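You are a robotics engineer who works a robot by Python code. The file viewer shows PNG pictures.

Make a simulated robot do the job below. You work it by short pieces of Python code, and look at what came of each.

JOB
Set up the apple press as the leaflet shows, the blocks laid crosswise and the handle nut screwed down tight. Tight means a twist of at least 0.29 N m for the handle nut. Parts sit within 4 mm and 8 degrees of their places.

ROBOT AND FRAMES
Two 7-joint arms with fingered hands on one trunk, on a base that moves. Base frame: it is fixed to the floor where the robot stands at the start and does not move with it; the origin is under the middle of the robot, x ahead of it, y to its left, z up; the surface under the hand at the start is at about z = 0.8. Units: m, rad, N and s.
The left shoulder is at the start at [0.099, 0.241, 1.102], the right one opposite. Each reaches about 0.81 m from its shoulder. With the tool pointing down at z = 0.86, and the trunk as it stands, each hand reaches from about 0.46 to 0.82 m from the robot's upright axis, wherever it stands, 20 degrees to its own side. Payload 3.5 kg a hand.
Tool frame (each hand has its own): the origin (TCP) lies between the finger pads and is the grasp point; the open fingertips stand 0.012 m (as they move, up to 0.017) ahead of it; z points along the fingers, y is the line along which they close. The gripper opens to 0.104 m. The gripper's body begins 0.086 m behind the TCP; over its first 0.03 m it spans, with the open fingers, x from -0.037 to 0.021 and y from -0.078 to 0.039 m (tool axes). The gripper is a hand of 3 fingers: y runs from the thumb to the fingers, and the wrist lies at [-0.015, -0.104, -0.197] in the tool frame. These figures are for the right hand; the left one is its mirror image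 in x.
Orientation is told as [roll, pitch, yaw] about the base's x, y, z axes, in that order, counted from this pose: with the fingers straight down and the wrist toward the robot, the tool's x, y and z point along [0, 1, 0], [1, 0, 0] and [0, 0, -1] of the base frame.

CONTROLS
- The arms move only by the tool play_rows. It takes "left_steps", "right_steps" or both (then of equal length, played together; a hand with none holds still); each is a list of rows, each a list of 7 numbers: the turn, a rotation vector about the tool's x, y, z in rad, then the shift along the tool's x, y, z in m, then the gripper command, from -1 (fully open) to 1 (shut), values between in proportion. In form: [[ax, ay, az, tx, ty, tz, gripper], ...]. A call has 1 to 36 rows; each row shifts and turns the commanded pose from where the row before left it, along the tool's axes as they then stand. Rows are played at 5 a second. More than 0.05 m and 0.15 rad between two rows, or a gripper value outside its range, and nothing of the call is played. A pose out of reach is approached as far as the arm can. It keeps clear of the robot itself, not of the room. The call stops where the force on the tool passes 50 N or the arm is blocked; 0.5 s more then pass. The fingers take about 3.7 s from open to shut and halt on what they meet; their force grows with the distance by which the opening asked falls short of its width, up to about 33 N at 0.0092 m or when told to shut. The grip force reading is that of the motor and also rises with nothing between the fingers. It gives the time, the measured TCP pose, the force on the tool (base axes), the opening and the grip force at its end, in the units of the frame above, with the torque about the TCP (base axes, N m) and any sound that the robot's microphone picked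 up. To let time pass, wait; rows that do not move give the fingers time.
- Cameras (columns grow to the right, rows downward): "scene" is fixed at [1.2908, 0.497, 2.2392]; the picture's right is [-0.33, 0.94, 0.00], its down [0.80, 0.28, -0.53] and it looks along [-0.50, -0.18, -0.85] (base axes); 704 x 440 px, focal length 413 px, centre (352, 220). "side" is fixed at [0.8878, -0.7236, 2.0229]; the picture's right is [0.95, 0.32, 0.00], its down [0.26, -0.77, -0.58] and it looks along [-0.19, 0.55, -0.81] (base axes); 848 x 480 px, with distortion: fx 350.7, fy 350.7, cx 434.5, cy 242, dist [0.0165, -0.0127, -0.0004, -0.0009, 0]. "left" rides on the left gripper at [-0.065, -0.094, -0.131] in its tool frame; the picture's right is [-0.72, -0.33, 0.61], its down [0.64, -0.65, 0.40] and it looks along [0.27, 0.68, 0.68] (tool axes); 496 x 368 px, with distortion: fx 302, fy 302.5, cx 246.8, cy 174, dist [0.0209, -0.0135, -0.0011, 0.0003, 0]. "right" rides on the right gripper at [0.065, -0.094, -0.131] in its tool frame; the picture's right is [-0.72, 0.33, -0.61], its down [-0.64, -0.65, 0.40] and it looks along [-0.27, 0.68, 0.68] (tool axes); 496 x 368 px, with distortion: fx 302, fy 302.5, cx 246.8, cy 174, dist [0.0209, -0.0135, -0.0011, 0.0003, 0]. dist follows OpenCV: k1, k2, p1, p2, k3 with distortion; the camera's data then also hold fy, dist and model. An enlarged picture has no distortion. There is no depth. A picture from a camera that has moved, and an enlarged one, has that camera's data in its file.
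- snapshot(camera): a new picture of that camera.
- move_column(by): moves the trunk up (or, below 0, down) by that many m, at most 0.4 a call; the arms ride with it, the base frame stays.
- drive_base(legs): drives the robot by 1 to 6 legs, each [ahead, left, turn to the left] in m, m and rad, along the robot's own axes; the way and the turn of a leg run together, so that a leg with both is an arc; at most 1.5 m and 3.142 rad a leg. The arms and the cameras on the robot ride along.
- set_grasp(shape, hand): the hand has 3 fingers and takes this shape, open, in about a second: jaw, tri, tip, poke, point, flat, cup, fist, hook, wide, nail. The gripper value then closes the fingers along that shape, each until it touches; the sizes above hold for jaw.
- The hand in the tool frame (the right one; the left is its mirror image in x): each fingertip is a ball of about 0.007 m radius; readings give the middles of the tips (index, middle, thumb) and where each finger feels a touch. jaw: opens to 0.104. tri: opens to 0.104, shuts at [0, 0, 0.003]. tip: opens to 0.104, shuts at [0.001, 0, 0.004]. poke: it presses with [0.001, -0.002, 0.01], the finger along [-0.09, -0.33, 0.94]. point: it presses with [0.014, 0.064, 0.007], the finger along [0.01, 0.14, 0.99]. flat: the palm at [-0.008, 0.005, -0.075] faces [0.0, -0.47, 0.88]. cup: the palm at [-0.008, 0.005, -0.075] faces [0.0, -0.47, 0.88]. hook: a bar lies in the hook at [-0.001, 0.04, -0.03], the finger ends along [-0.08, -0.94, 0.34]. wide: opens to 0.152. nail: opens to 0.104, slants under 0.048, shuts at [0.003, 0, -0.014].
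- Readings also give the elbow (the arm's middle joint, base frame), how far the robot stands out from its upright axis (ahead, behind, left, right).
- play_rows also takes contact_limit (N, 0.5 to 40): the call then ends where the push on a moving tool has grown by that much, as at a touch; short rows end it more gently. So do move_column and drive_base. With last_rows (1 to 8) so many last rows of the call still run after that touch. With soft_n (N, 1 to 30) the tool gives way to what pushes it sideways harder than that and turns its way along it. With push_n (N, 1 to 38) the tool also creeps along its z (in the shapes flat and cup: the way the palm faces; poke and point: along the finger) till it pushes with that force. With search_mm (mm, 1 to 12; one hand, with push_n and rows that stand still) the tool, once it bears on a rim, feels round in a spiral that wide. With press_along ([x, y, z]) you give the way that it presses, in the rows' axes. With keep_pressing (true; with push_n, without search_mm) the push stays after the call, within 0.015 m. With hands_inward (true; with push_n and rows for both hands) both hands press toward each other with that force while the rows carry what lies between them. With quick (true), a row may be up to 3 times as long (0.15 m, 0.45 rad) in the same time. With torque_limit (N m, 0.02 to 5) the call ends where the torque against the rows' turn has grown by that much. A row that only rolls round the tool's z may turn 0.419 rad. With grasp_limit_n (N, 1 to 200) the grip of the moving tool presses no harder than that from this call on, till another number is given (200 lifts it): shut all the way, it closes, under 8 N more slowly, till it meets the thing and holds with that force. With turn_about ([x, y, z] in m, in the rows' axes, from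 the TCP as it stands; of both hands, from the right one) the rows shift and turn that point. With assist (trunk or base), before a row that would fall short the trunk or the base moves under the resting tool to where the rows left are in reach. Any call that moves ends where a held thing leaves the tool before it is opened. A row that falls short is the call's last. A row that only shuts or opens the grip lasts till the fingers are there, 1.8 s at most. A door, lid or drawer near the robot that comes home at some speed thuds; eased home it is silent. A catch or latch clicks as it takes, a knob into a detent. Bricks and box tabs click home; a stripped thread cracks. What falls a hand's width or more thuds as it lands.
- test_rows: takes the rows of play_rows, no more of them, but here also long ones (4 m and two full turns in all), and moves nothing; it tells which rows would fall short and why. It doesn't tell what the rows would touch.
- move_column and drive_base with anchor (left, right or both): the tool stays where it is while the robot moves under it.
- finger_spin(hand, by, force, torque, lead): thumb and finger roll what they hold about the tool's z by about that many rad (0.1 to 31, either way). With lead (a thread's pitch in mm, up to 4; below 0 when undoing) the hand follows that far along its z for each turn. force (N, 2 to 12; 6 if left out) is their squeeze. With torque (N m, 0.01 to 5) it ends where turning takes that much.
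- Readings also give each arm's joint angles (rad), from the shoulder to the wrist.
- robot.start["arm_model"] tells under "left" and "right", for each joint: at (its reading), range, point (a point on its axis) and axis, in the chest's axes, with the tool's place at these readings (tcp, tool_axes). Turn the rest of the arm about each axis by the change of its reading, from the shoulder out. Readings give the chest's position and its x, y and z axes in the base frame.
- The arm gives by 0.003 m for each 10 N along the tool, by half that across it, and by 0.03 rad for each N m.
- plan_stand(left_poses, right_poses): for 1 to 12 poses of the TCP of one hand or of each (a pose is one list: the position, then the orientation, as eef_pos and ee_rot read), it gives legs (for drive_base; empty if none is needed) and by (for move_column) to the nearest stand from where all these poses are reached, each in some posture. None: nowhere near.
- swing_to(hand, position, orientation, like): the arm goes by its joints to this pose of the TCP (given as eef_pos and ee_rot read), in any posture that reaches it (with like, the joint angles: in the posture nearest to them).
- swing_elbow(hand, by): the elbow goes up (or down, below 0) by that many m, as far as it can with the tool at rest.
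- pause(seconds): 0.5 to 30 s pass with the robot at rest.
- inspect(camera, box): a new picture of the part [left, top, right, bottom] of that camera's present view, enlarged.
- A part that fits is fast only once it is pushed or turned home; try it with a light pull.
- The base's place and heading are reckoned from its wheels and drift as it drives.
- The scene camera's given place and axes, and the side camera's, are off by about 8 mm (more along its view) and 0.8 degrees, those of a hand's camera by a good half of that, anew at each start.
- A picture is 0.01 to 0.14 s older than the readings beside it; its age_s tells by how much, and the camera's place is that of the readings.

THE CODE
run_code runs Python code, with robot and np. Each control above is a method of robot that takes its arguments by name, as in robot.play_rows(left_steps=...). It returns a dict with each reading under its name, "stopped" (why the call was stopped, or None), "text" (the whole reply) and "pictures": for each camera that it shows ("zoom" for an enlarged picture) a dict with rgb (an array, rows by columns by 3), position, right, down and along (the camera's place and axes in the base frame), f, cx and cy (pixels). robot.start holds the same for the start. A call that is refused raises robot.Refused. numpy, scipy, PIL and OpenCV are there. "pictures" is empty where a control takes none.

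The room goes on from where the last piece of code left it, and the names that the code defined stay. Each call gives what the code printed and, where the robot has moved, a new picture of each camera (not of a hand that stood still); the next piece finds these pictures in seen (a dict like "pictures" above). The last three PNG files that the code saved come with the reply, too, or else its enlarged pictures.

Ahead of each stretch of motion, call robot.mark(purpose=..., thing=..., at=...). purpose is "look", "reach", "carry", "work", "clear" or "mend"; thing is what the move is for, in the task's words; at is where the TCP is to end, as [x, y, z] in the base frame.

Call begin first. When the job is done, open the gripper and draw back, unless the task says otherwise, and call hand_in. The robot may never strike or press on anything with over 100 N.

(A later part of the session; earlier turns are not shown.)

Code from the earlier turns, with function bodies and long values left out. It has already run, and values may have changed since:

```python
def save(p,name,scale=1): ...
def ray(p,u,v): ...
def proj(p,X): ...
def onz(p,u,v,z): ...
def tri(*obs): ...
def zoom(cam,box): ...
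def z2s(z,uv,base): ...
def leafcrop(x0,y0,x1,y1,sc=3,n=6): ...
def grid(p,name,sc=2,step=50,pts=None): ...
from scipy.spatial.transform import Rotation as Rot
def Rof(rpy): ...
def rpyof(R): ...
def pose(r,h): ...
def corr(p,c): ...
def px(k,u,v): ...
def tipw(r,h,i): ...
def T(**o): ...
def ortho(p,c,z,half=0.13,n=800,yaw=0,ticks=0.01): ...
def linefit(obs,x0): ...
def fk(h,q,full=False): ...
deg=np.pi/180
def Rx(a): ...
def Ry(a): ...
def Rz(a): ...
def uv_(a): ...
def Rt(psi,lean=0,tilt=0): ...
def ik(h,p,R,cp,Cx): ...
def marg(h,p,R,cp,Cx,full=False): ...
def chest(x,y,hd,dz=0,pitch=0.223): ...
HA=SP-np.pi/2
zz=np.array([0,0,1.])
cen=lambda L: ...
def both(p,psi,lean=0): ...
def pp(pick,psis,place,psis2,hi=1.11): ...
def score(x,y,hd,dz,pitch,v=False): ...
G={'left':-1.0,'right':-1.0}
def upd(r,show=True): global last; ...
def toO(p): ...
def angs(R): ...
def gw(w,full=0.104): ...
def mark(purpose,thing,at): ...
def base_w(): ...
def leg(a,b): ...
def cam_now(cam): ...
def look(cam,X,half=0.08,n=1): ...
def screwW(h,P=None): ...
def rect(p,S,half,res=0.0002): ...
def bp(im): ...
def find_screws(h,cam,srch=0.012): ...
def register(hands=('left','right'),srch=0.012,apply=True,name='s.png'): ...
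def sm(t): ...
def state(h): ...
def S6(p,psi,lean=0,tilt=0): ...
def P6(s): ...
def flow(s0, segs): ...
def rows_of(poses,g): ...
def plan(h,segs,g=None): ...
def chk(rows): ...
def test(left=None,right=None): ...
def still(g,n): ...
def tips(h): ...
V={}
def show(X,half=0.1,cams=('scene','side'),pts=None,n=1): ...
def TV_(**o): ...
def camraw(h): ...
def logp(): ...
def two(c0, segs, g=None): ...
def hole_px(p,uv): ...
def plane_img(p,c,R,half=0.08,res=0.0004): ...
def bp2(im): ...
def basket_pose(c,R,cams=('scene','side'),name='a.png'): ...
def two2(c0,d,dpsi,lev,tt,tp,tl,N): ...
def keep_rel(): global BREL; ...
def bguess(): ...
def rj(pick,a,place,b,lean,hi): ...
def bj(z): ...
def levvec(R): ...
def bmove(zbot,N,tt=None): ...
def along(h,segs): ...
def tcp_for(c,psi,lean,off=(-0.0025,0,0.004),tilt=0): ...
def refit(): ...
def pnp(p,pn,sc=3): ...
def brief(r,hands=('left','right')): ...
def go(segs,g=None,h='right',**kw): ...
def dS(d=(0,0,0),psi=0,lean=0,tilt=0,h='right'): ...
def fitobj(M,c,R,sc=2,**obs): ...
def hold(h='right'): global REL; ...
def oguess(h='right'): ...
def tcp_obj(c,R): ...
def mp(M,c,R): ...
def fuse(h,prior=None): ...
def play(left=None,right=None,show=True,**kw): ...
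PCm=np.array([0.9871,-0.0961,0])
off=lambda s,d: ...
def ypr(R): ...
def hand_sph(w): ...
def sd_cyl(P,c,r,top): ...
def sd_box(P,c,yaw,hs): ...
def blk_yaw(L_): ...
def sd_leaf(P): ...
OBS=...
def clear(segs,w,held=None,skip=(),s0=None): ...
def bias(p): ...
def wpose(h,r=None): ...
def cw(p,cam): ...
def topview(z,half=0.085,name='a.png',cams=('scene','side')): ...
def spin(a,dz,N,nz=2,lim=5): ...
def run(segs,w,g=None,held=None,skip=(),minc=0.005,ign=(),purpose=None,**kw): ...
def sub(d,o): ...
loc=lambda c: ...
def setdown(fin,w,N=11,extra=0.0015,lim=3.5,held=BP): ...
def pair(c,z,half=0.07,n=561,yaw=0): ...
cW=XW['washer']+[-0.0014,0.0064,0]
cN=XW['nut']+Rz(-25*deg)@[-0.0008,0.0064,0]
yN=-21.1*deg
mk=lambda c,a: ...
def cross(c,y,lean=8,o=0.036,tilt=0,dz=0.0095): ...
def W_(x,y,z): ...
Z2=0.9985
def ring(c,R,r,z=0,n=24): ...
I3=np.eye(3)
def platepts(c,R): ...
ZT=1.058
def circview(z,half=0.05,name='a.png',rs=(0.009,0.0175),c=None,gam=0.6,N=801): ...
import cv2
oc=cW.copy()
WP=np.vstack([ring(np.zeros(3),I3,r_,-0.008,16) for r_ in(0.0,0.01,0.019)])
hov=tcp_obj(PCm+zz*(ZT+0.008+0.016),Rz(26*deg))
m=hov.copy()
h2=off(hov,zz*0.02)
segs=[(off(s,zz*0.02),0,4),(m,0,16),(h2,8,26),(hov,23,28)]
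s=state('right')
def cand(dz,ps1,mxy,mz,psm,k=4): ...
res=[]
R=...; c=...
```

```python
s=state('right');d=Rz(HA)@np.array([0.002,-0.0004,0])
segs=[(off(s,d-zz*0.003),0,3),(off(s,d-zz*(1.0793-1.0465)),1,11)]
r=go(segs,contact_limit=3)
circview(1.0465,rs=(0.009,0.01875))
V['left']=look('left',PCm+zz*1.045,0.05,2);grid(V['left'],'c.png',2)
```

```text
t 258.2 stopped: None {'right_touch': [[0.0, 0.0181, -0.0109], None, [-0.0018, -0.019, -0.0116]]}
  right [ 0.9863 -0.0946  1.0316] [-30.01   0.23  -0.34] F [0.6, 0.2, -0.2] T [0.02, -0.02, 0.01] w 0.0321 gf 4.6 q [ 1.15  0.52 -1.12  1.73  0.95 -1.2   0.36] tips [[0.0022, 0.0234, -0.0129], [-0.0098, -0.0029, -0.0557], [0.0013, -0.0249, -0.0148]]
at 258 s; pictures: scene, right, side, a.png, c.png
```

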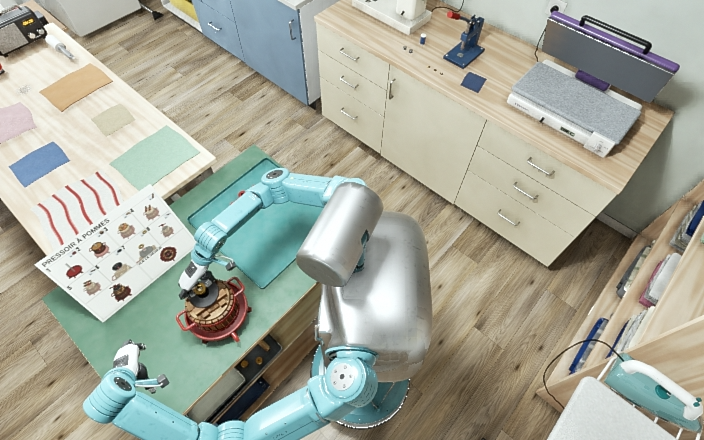

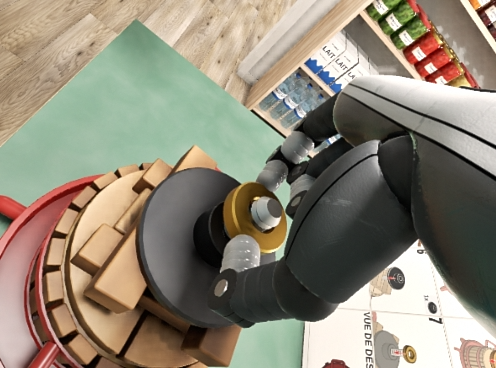

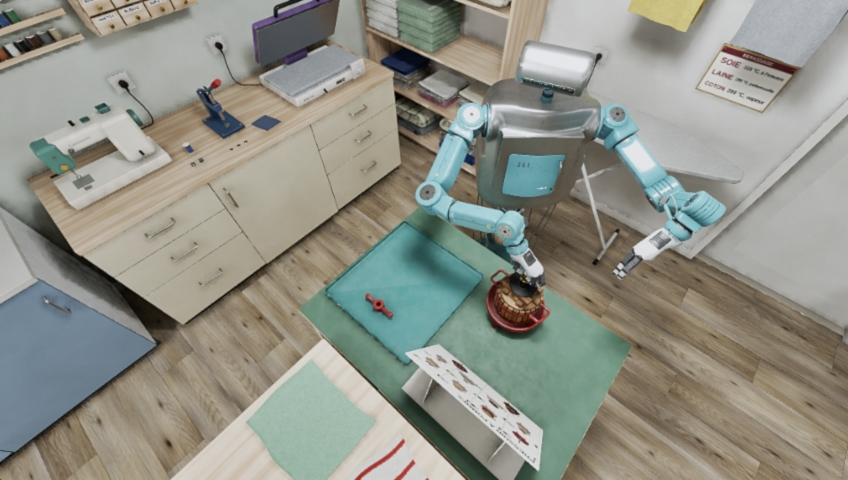

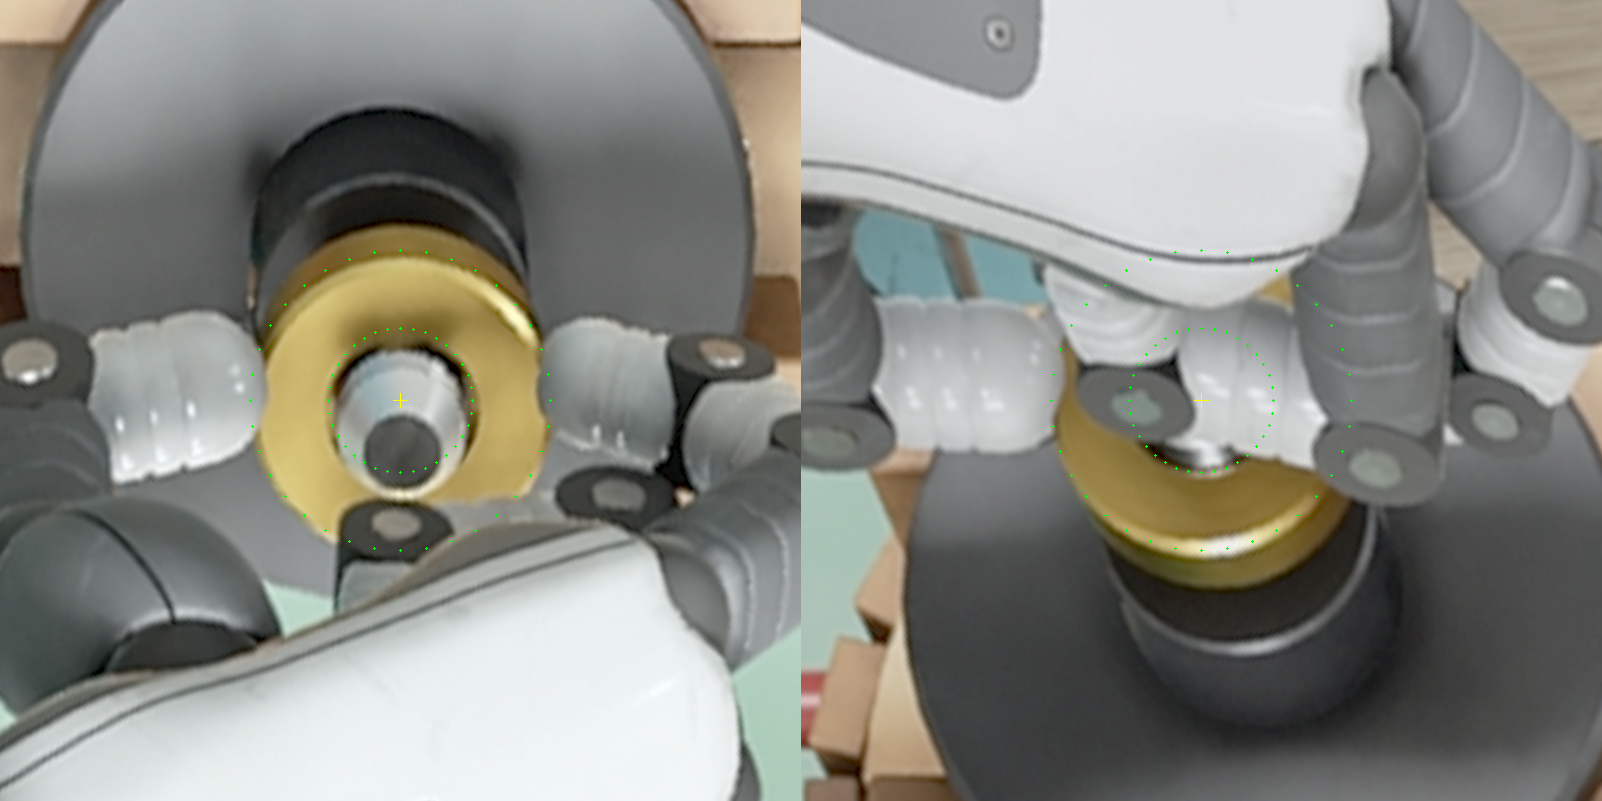

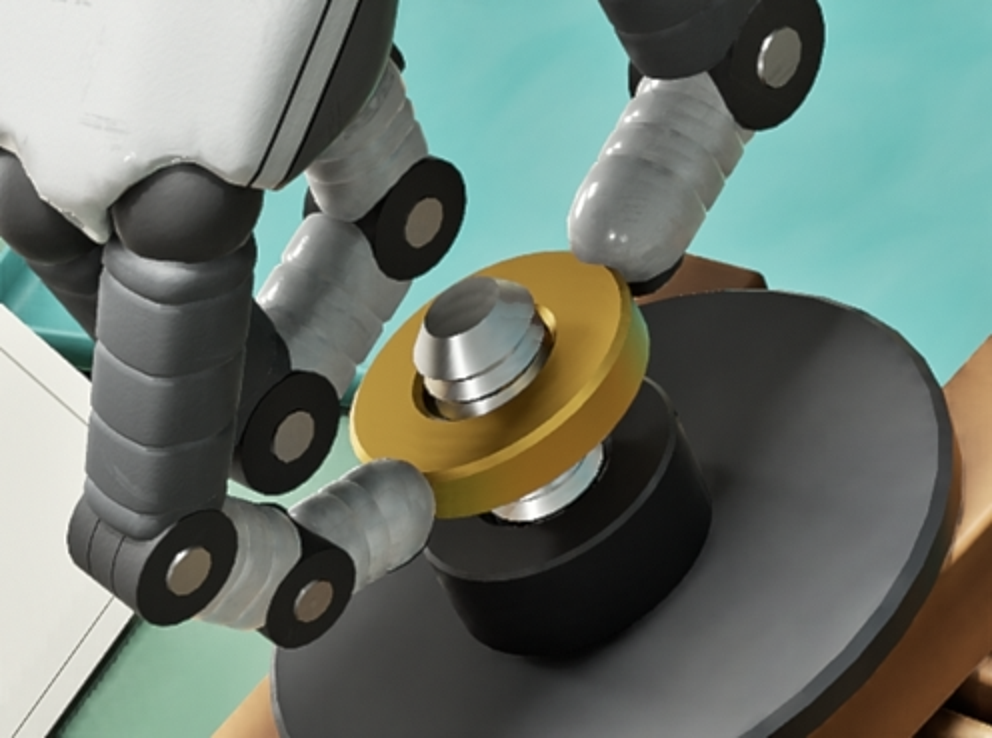

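```python
s=state('right');mark('clear','washer',s[:3]+zz*0.058)
r=play(right=still(gw(0.042),1))
r=go([(off(state('right'),zz*0.058),0,6)],g=gw(0.048))
r=robot.set_grasp(shape='jaw',hand='right');upd(r,False);G['right']=-1.0;fuse('right');fuse('left');print(r['t'],r['right_fingertips'],r['right_grip_width'],state('right'))
circview(1.0325,rs=(0.009,0.01875))
V['left']=look('left',PCm+zz*1.04,0.035,3);grid(V['left'],'b.png',2)
save(pair(cN,cN[2],0.08,801,yN),'c.png')
gN=S6(tcp_for(cN-zz*0.012,yN/deg-90,0,(-0.0025,-0.001,0.004)),yN/deg-90,0);hN=off(gN,zz*0.03)
m2=hN.copy();m2[2]=0.96
segsN=[(m2,0,18),(hN,10,21)]
print(along('right',segsN),robot.test_rows(right_steps=plan('right',segsN))['text']);clear(segsN,[0.104,0.06])
```

```text
t 259.5 stopped: None {'left_mean force': [-0.06, -0.15, 0.04], 'right_mean force': [0.11, -0.11, -0.07]}
  right [ 0.9864 -0.0949  1.0317] [-30.12   0.17  -0.34] F [0.4, -0.8, 0.4] T [0.01, -0.03, 0.0] w 0.0424 gf 0.0 q [ 1.15  0.52 -1.12  1.73  0.95 -1.2   0.36] tips [[0.0015, 0.028, -0.0141], [-0.0093, -0.0037, -0.0482], [0.0014, -0.0286, -0.0152]]
t 261.2 stopped: None {}
  right [ 0.9867 -0.0951  1.0894] [-29.67   0.52   0.  ] F [-0.2, 0.2, 0.0] T [-0.02, 0.01, 0.02] w 0.0477 gf 0.1 q [ 1.26  0.51 -1.08  1.74  1.06 -1.3   0.37] tips [[0.0019, 0.031, -0.0135], [-0.0086, -0.004, -0.0468], [0.0015, -0.0315, -0.0138]]
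262.1 [[0.0057, 0.0561, 0.0045], [-0.0111, 0.0518, 0.0044], [0.0014, -0.0564, 0.0013]] 0.0919 [ 0.9868 -0.0953  1.0893 -0.5178  0.007  -0.    ]
[0.77, 0.76, 0.73, 0.7, 0.66, 0.63, 0.6, 0.59, 0.59, 0.61, 0.65, 0.71, 0.79, 0.88, 0.98, 1.08, 1.03, 0.87, 0.78, 0.74, 0.7, 0.69] every row is in reach
right fingertips at the last pose, as now bent (base frame): [[0.488, -0.317, 0.857], [0.473, -0.311, 0.856], [0.527, -0.204, 0.859]]
{'hand-spindle': (19.2, 2.7), 'hand-nut': (17.0, 21.0)}
at 272 s; pictures: scene, right, side, a.png, b.png, c.png
```

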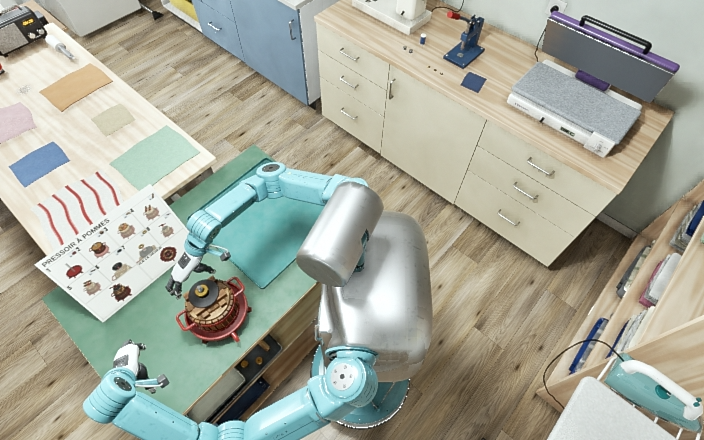

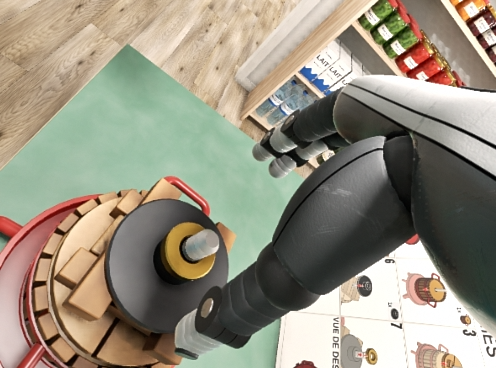

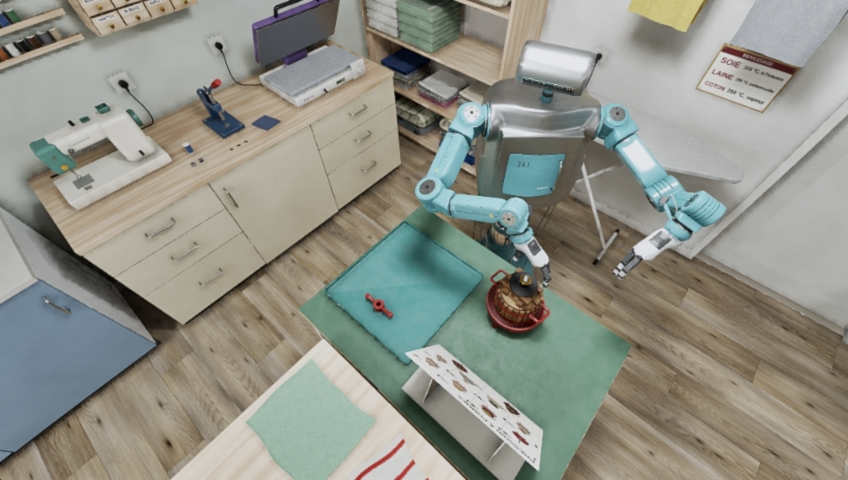

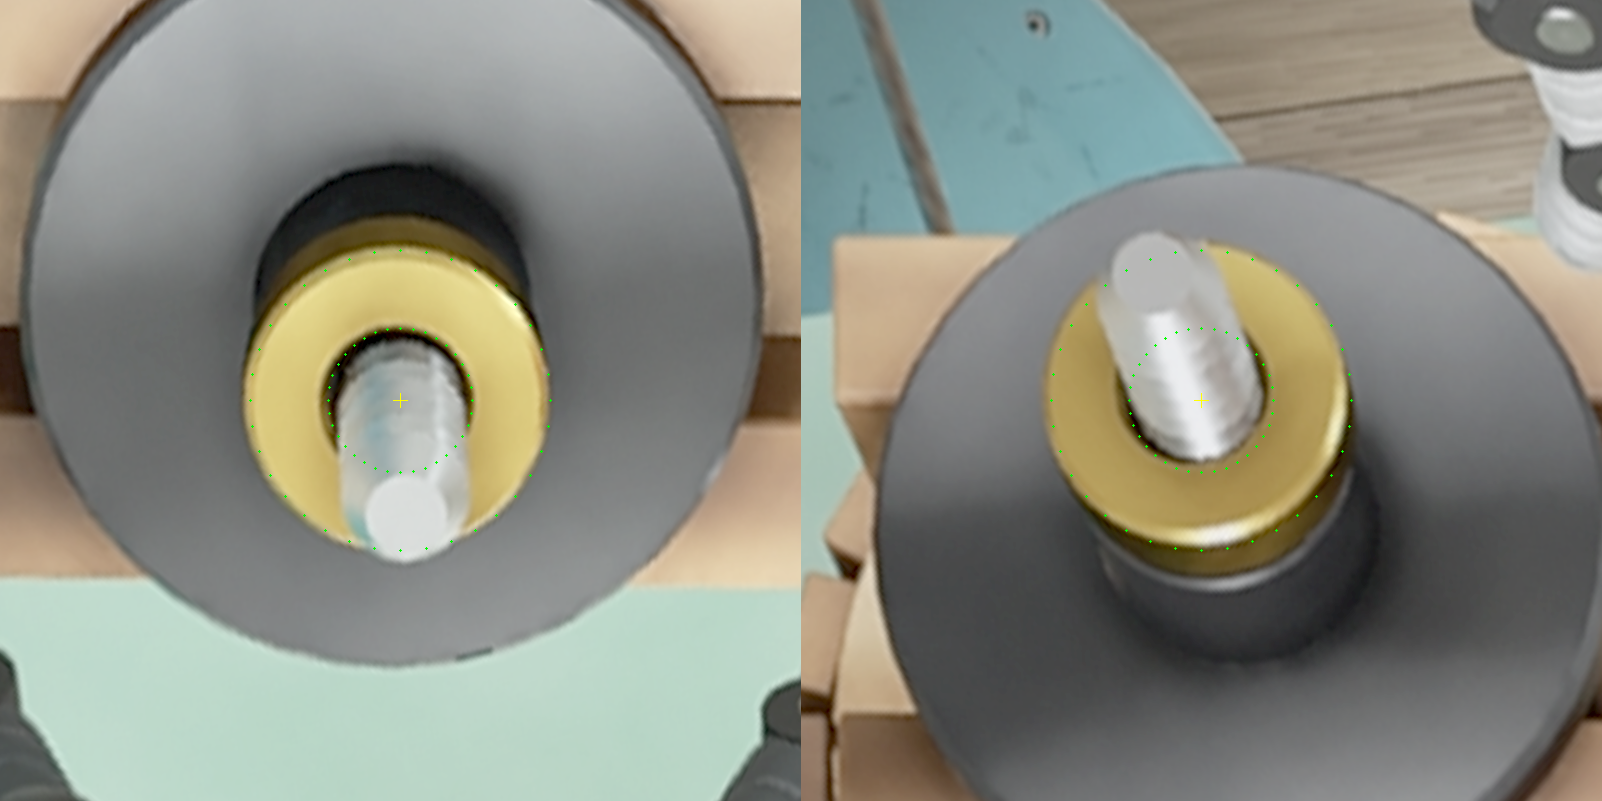

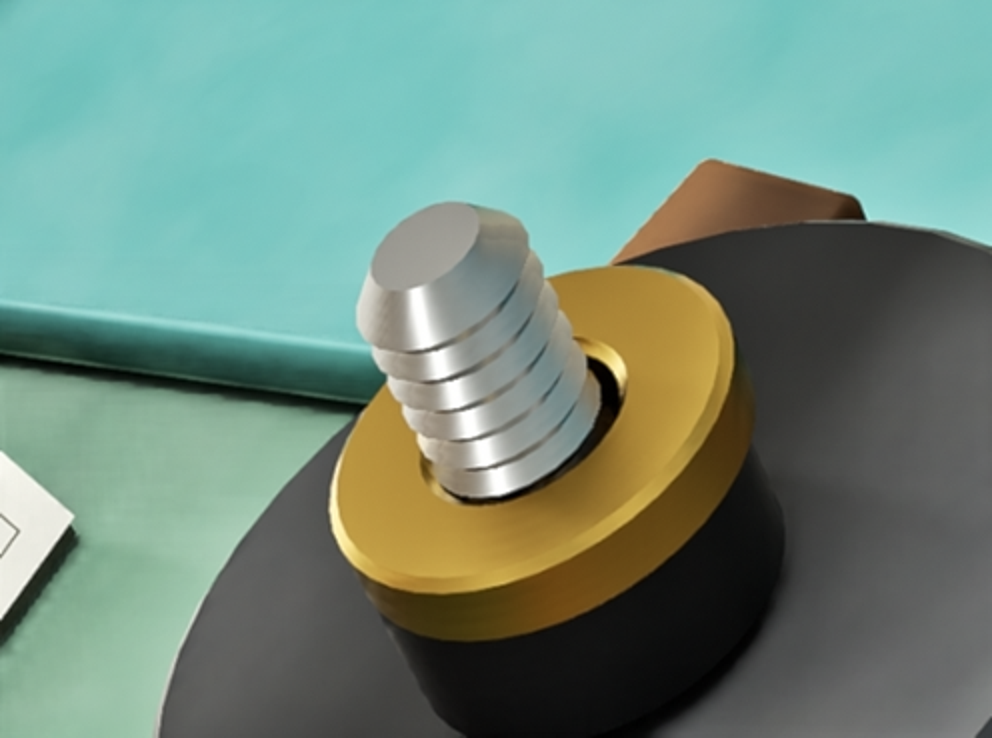

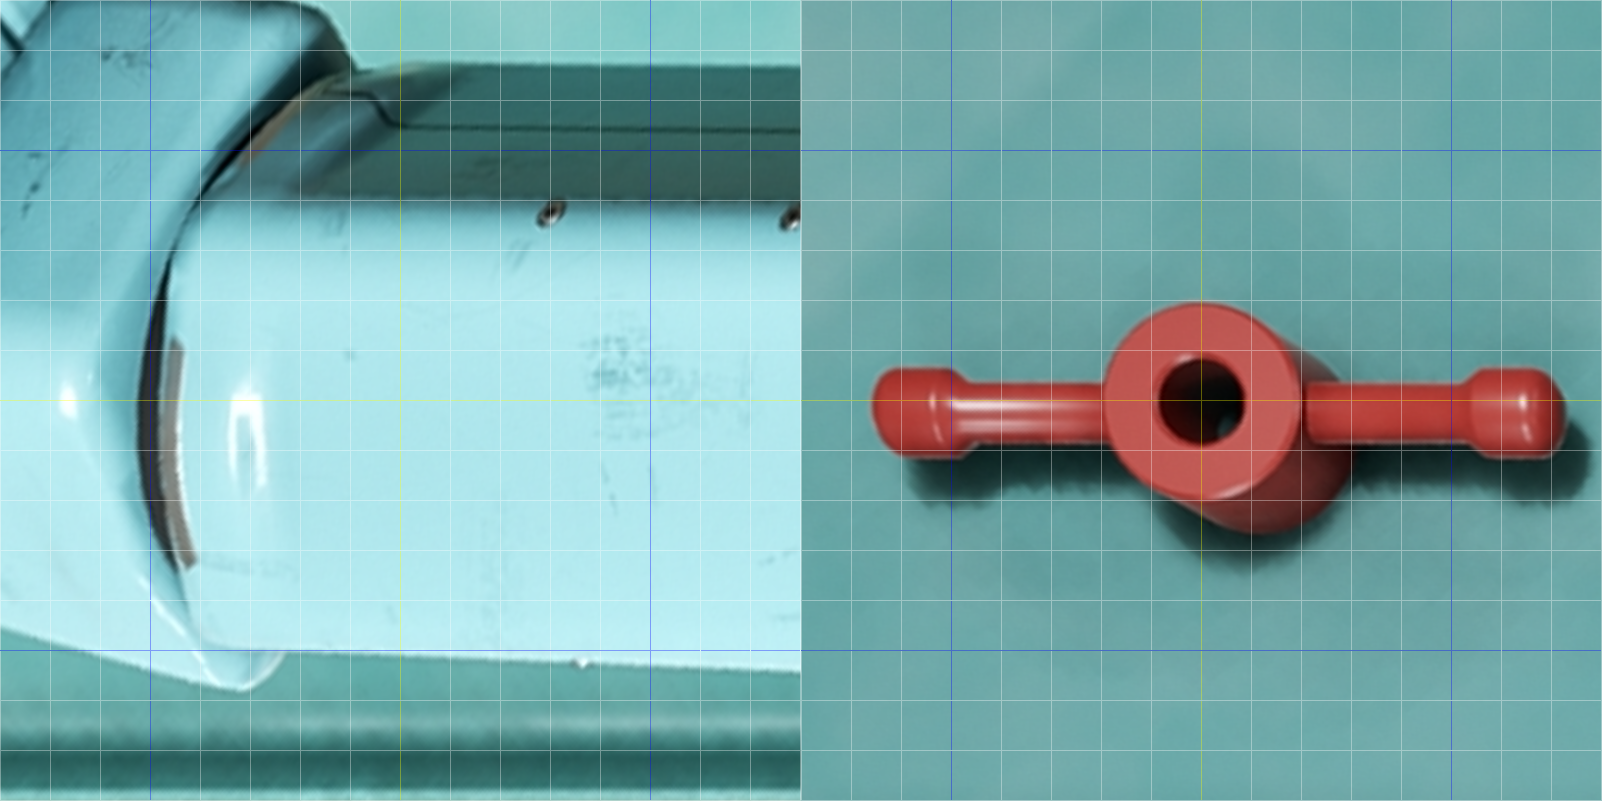

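```python
ZW=1.033;OBS['washer']=lambda P:sd_cyl(P,PCm,0.0195,ZW)
r=run(segsN,[0.104,0.06],g=gw(0.058),purpose=('reach','handle nut',gN[:3]))
register(('right',),apply=False,name=None)
def nutpts(c,R): return np.vstack([ring(c,R,0.0088,0,12),ring(c,R,0.0198),ring(c,R,0.0198,-0.029),c+np.array([[x,0,-0.009] for x in(-0.06,-0.04,0.04,0.06)])@R.T])
V['right']=look('right',cN,0.08,2);grid(V['right'],'a.png',2,pts=nutpts(cN,Rz(yN)))
z_=[zoom('scene',[95,215,205,305]) for i in range(3)];save(cv2.resize(np.mean([q['rgb'] for q in z_],0).astype(np.uint8),None,fx=2.4,fy=2.4,interpolation=cv2.INTER_CUBIC),'b.png')
topview(Z2,name='c.png')
```

```text
{'hand-spindle': (19.2, 2.7), 'hand-nut': (17.0, 21.0)}
margin 0.59 (21, np.float64(0.118), np.float64(0.0429))
t 279.0 stopped: None {}
  right [ 0.5141 -0.2523  0.8612] [-111.08   -0.11    0.11] F [-1.1, -0.6, -0.4] T [0.02, 0.0, 0.02] w 0.0588 gf 0.1 q [ 0.74  1.03 -0.96  1.14  0.67 -0.8   1.05] tips [[0.0058, 0.0365, 0.0044], [-0.0109, 0.0364, 0.0036], [0.0, -0.0369, 0.0031]]
right {'side': 2} seen minus reckoned (mm) [-0.4  1.5  1.2]
at 279 s; pictures: scene, right, side, a.png, b.png, c.png
```

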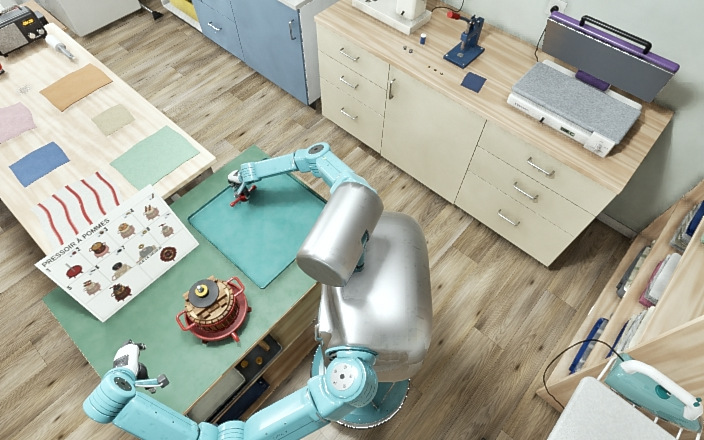

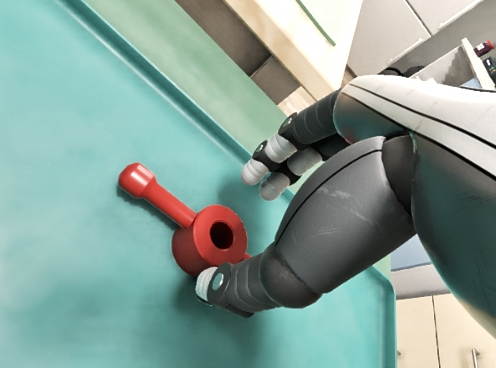

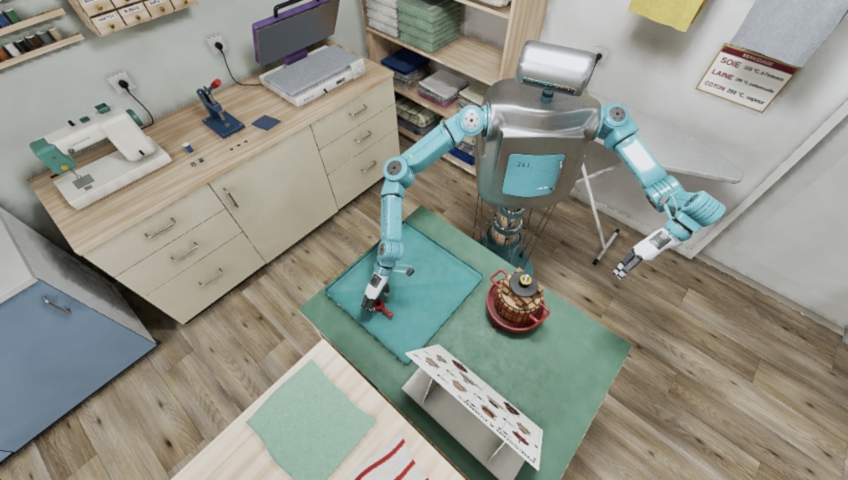

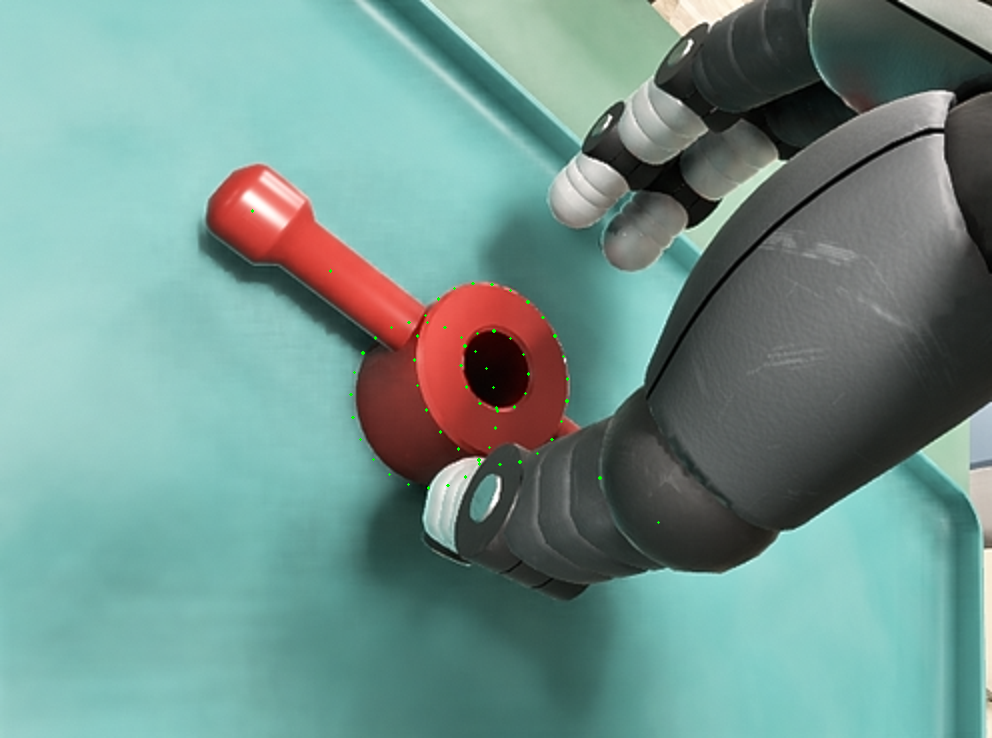

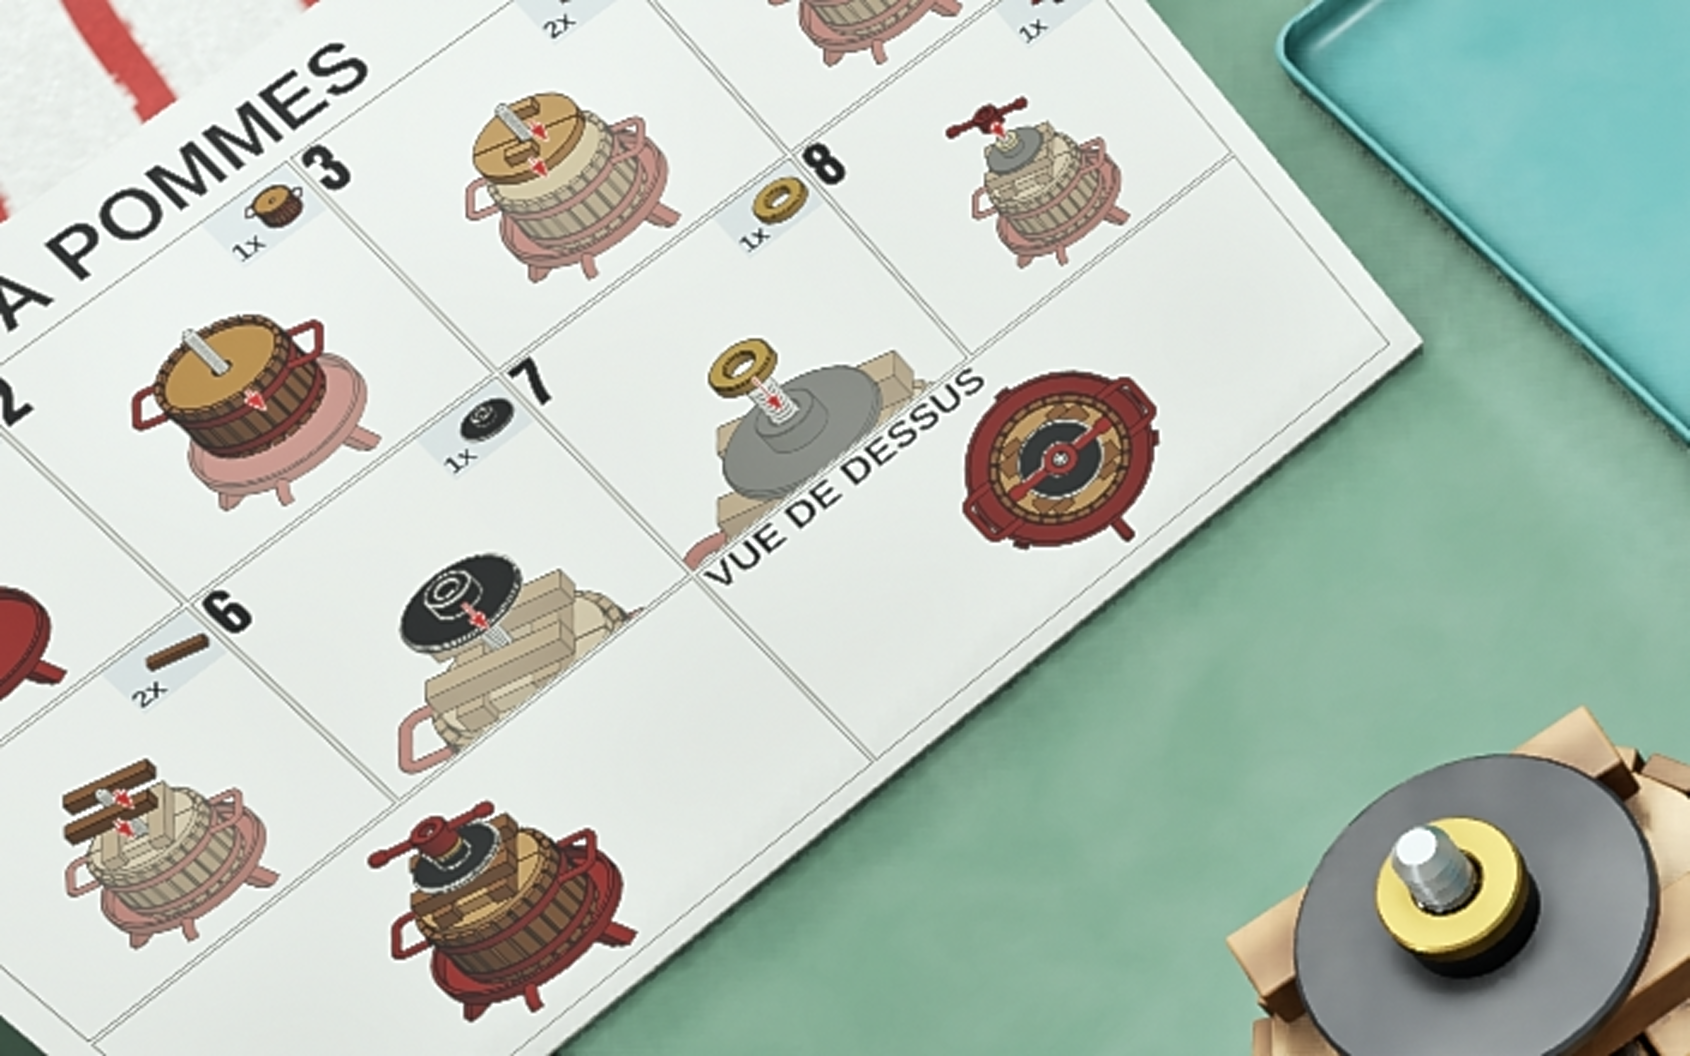

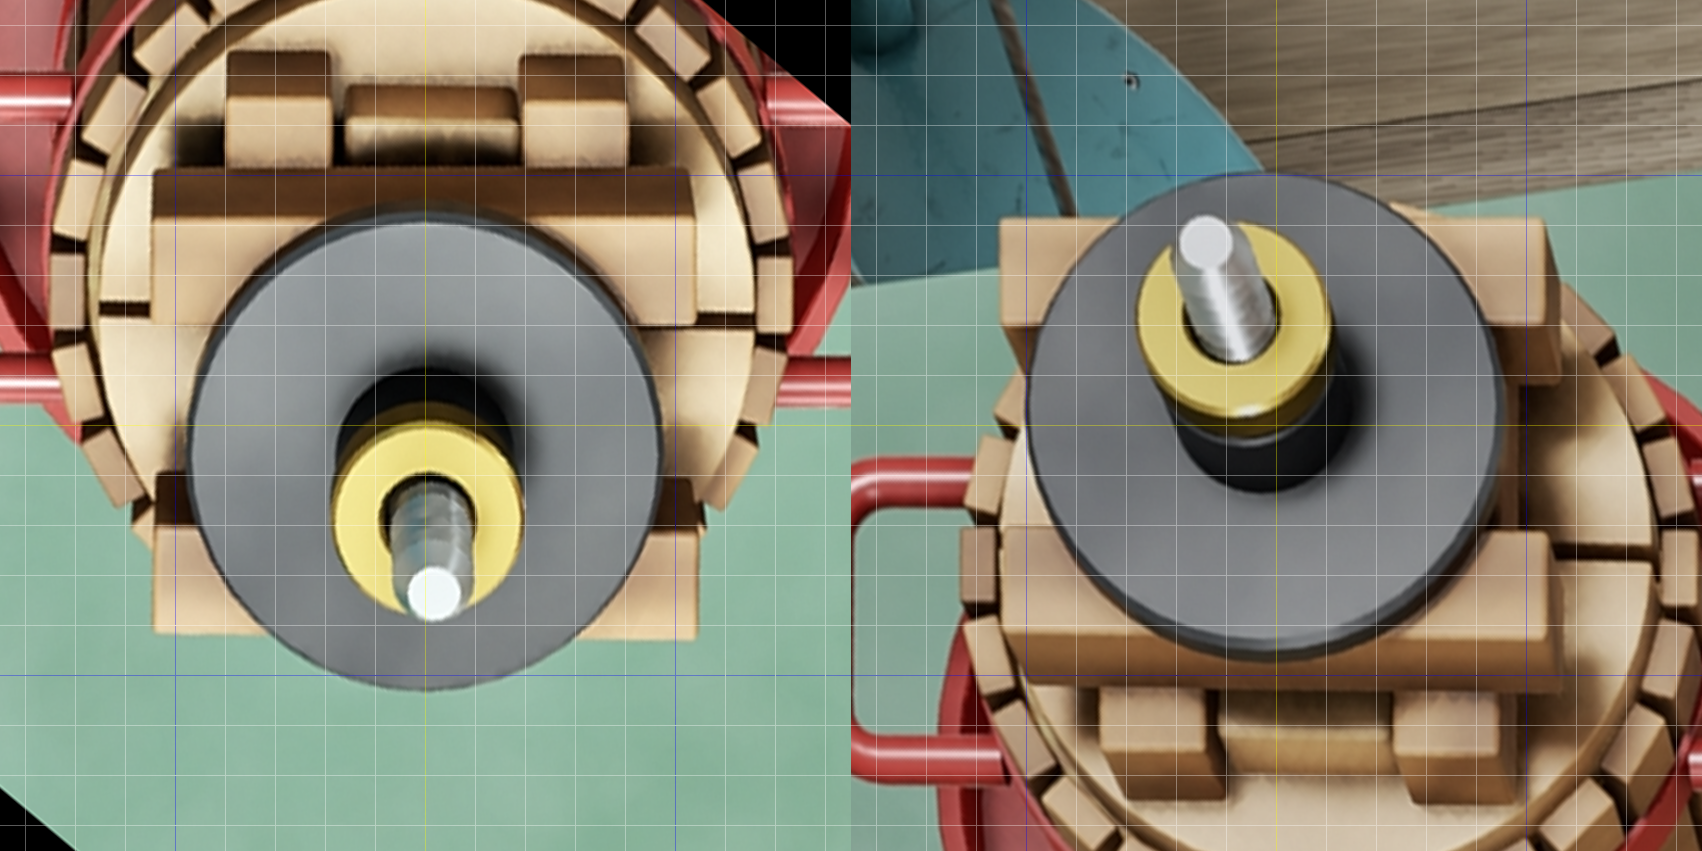

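```python
t_=off(gN,np.array([0.0002,-0.0006,0]))
r=run([(off(t_,zz*0.016),0,3),(t_,1,7)],0.058,minc=0.002,ign=('hand-nut',),contact_limit=4)
if r and r['stopped'] is None:
    r=play(right=still(1,1),grasp_limit_n=18)
    print((tips('right')-cN)@Rz(yN))
show(cN,0.08,('scene','right'),pts=nutpts(cN,Rz(yN)),n=2)
oc=cN.copy();oR=Rz(yN);hold();print(REL)
NP_=np.vstack([ring(np.zeros(3),I3,r_,-0.029,16) for r_ in(0.0,0.01,0.02)]+[np.array([[x,0,-0.018] for x in np.linspace(-0.07,0.07,15)])])
def nutpath(ps):
    hov=tcp_obj(PCm+zz*(ZT+0.029+0.012),Rz((ps+90)*deg))
    s=state('right');up=s.copy();up[2]=hov[2]+0.015;h2=off(hov,zz*0.015)
    return [(up,0,19),(h2,3,27),(hov,24,29)]
for ps in(-10,0,10,20):
    sg=nutpath(ps);print(ps,min(along('right',sg)),robot.test_rows(right_steps=plan('right',sg)+[[0,0,(ps+150)*deg,0,0,0.02,1]])['text'].split('\n')[0])
```

```text
{'hand-tray': (9.5, 7.0), 'hand-nut': (7.0, 3.2)}
margin 0.51 (7, np.float64(0.001), np.float64(0.009))
t 281.0 stopped: None {}
  right [ 0.513  -0.2558  0.8295] [-111.08    0.29   -0.29] F [0.4, 0.2, 0.0] T [0.02, -0.02, -0.02] w 0.0588 gf 0.0 q [ 0.73  0.95 -0.96  1.    0.65 -0.71  1.03] tips [[0.0058, 0.0365, 0.0044], [-0.0109, 0.0364, 0.0036], [0.0, -0.0369, 0.0031]]
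t 283.0 stopped: None {'left_mean force': [0.04, -0.02, 0.03], 'right_mean force': [-0.06, 0.16, 0.23], 'right_touch': [[0.0051, 0.0152, 0.0033], [-0.0098, 0.0168, 0.0044], [-0.0006, -0.0203, 0.0032]]}
  right [ 0.513  -0.2558  0.8296] [-111.08    0.29   -0.29] F [0.4, 0.3, 1.1] T [0.0, 0.01, -0.03] w 0.0303 gf 12.1 q [ 0.73  0.95 -0.96  1.    0.64 -0.71  1.03] tips [[0.0059, 0.02, 0.0047], [-0.0114, 0.022, 0.0038], [0.0009, -0.0253, 0.0026]]
[[ 0.0091 -0.0214 -0.0122]
 [-0.0082 -0.0234 -0.0114]
 [ 0.004   0.024  -0.0104]]
(array([-0.0031, -0.0013, -0.0077]), array([[ 1.    ,  0.0003,  0.005 ],
       [ 0.0003, -1.    ,  0.005 ],
       [ 0.005 , -0.005 , -1.    ]]))
-10 0.53 every row is in reach
0 0.53 every row is in reach
10 0.53 every row is in reach
20 0.53 every row is in reach
at 283 s; pictures: scene, right, side, a.png, b.png
```

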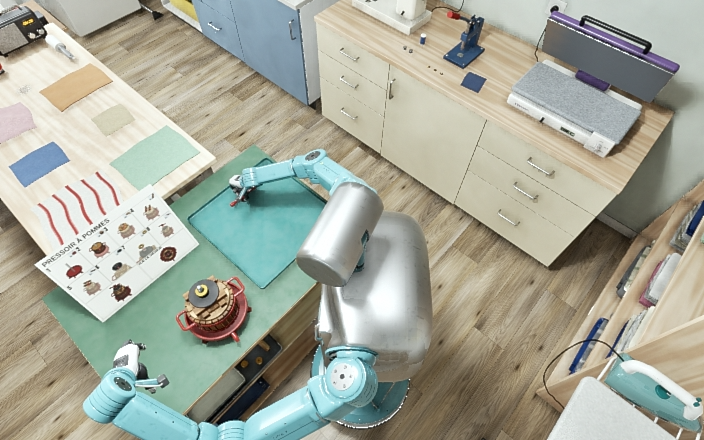

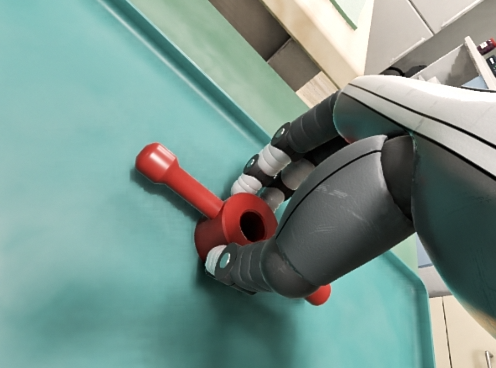

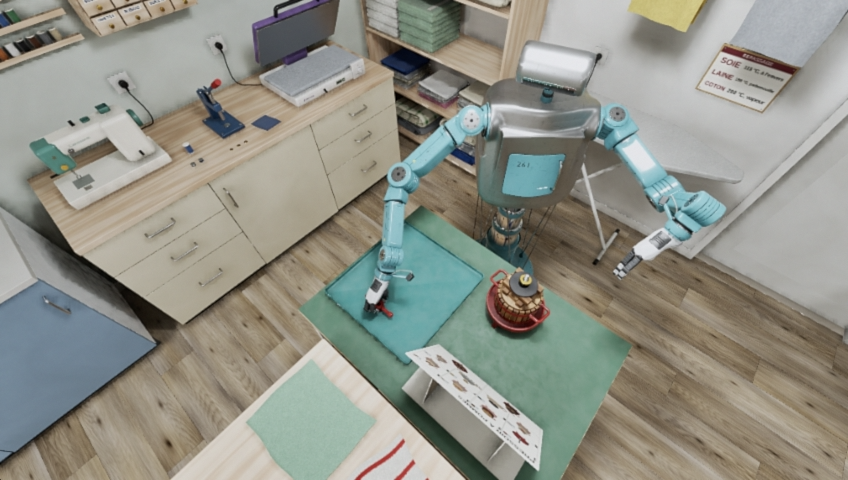

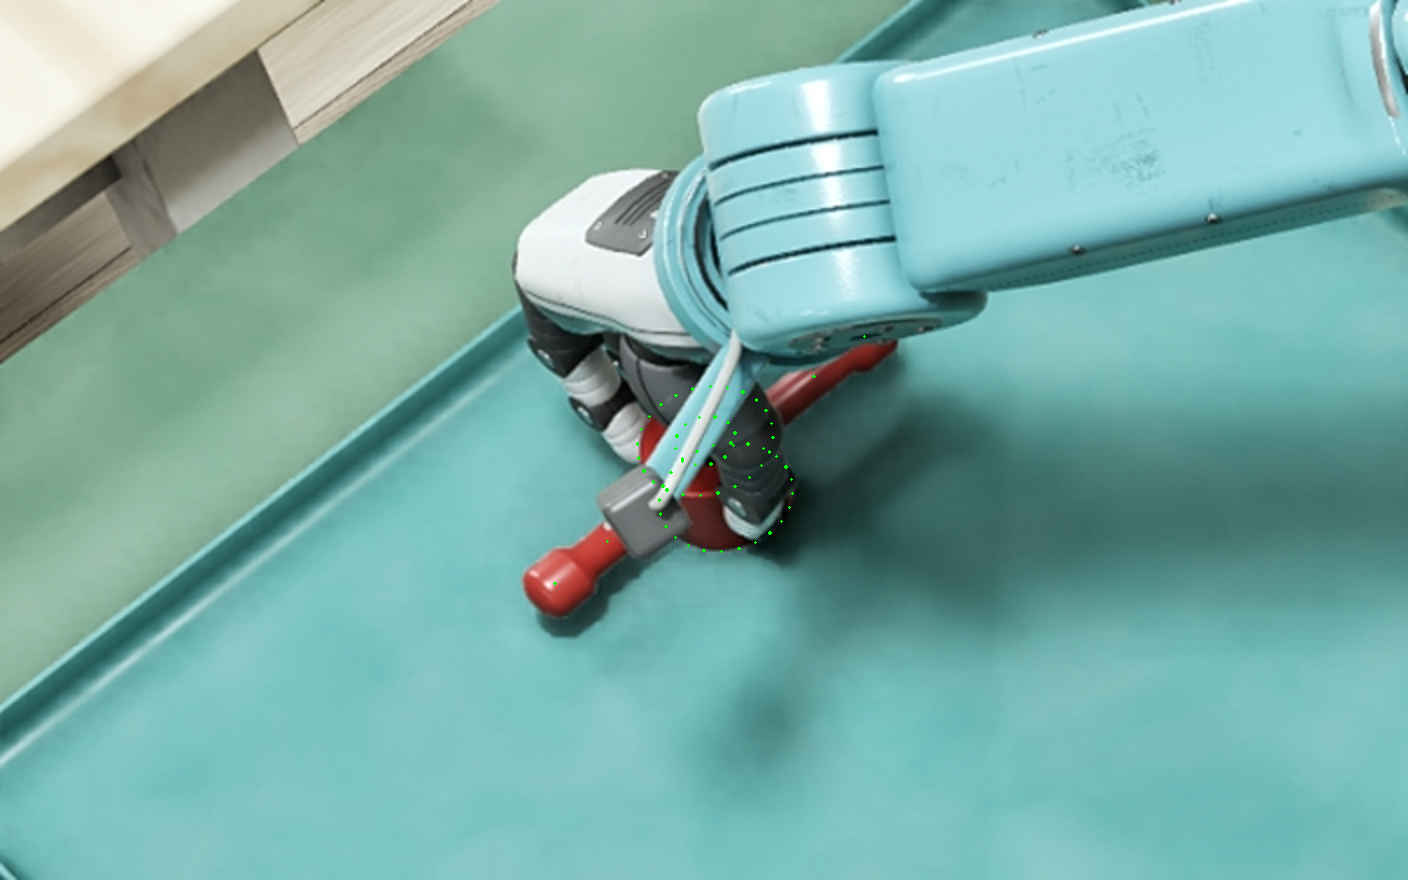

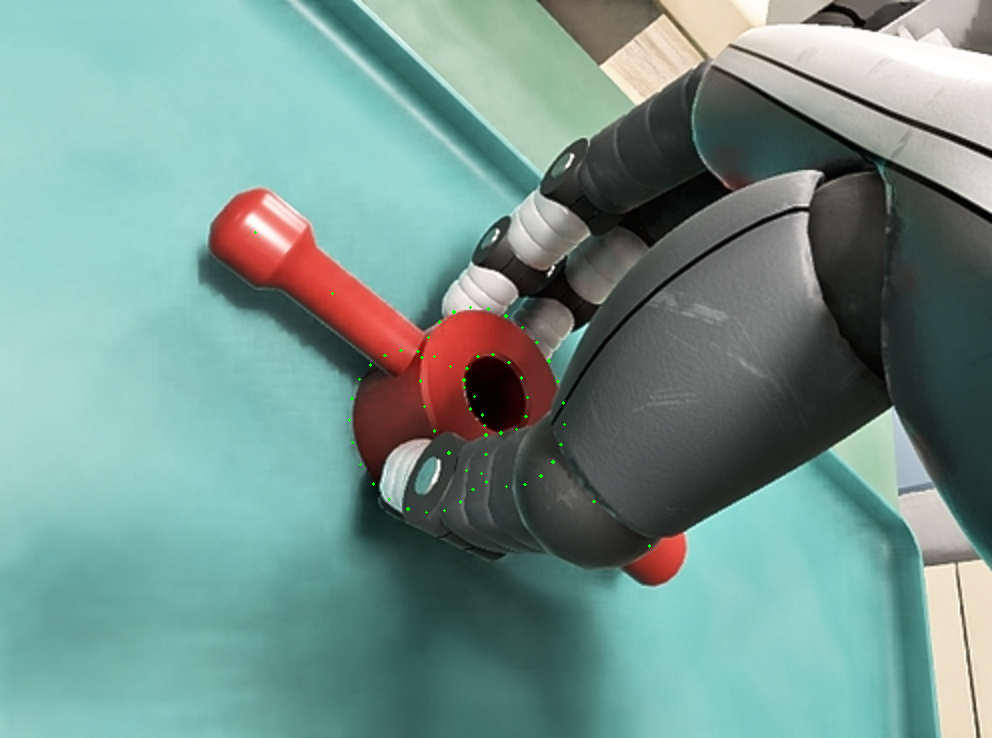

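```python
OBS.pop('nut',None)
r=run(nutpath(10),0.03,held=NP_,minc=0.01,ign=('hand-tray','obj-tray'),purpose=('carry','handle nut',PCm+zz*1.075))
c,R=oguess();print(loc(c),Rot.from_matrix(R).as_euler('ZYX')/deg)
circview(c[2],rs=(0.0088,0.0198));circview(c[2]-0.009,half=0.08,name='b.png',rs=(0.0595,))
V['right']=look('right',c,0.08,2);grid(V['right'],'c.png',2,pts=nutpts(c,R))
```

```text
{'hand-spindle': (25.3, 29.0), 'obj-spindle': (12.0, 29.0), 'hand-tray': (9.9, 0.0), 'obj-tray': (-0.5, 0.0)}
margin 0.53 (29, np.float64(0.132), np.float64(0.0359))
t 289.2 stopped: None {'right_touch': [[0.0049, 0.016, 0.0038], [-0.0099, 0.0186, 0.0041], [-0.0009, -0.0197, 0.0026]]}
  right [ 0.9883 -0.0974  1.0891] [ 9.81  0.29 -0.06] F [-0.5, 0.8, -3.1] T [0.03, -0.04, 0.01] w 0.0296 gf 18.0 q [ 1.3   0.43 -1.03  1.4   1.54 -1.34 -0.58] tips [[0.0059, 0.02, 0.0047], [-0.0114, 0.022, 0.0038], [-0.0002, -0.0247, 0.0026]]
[ 0.0027 -0.0038  1.0968] [99.7941  0.0001  0.2292]
at 289 s; pictures: scene, right, side, a.png, b.png, c.png
```

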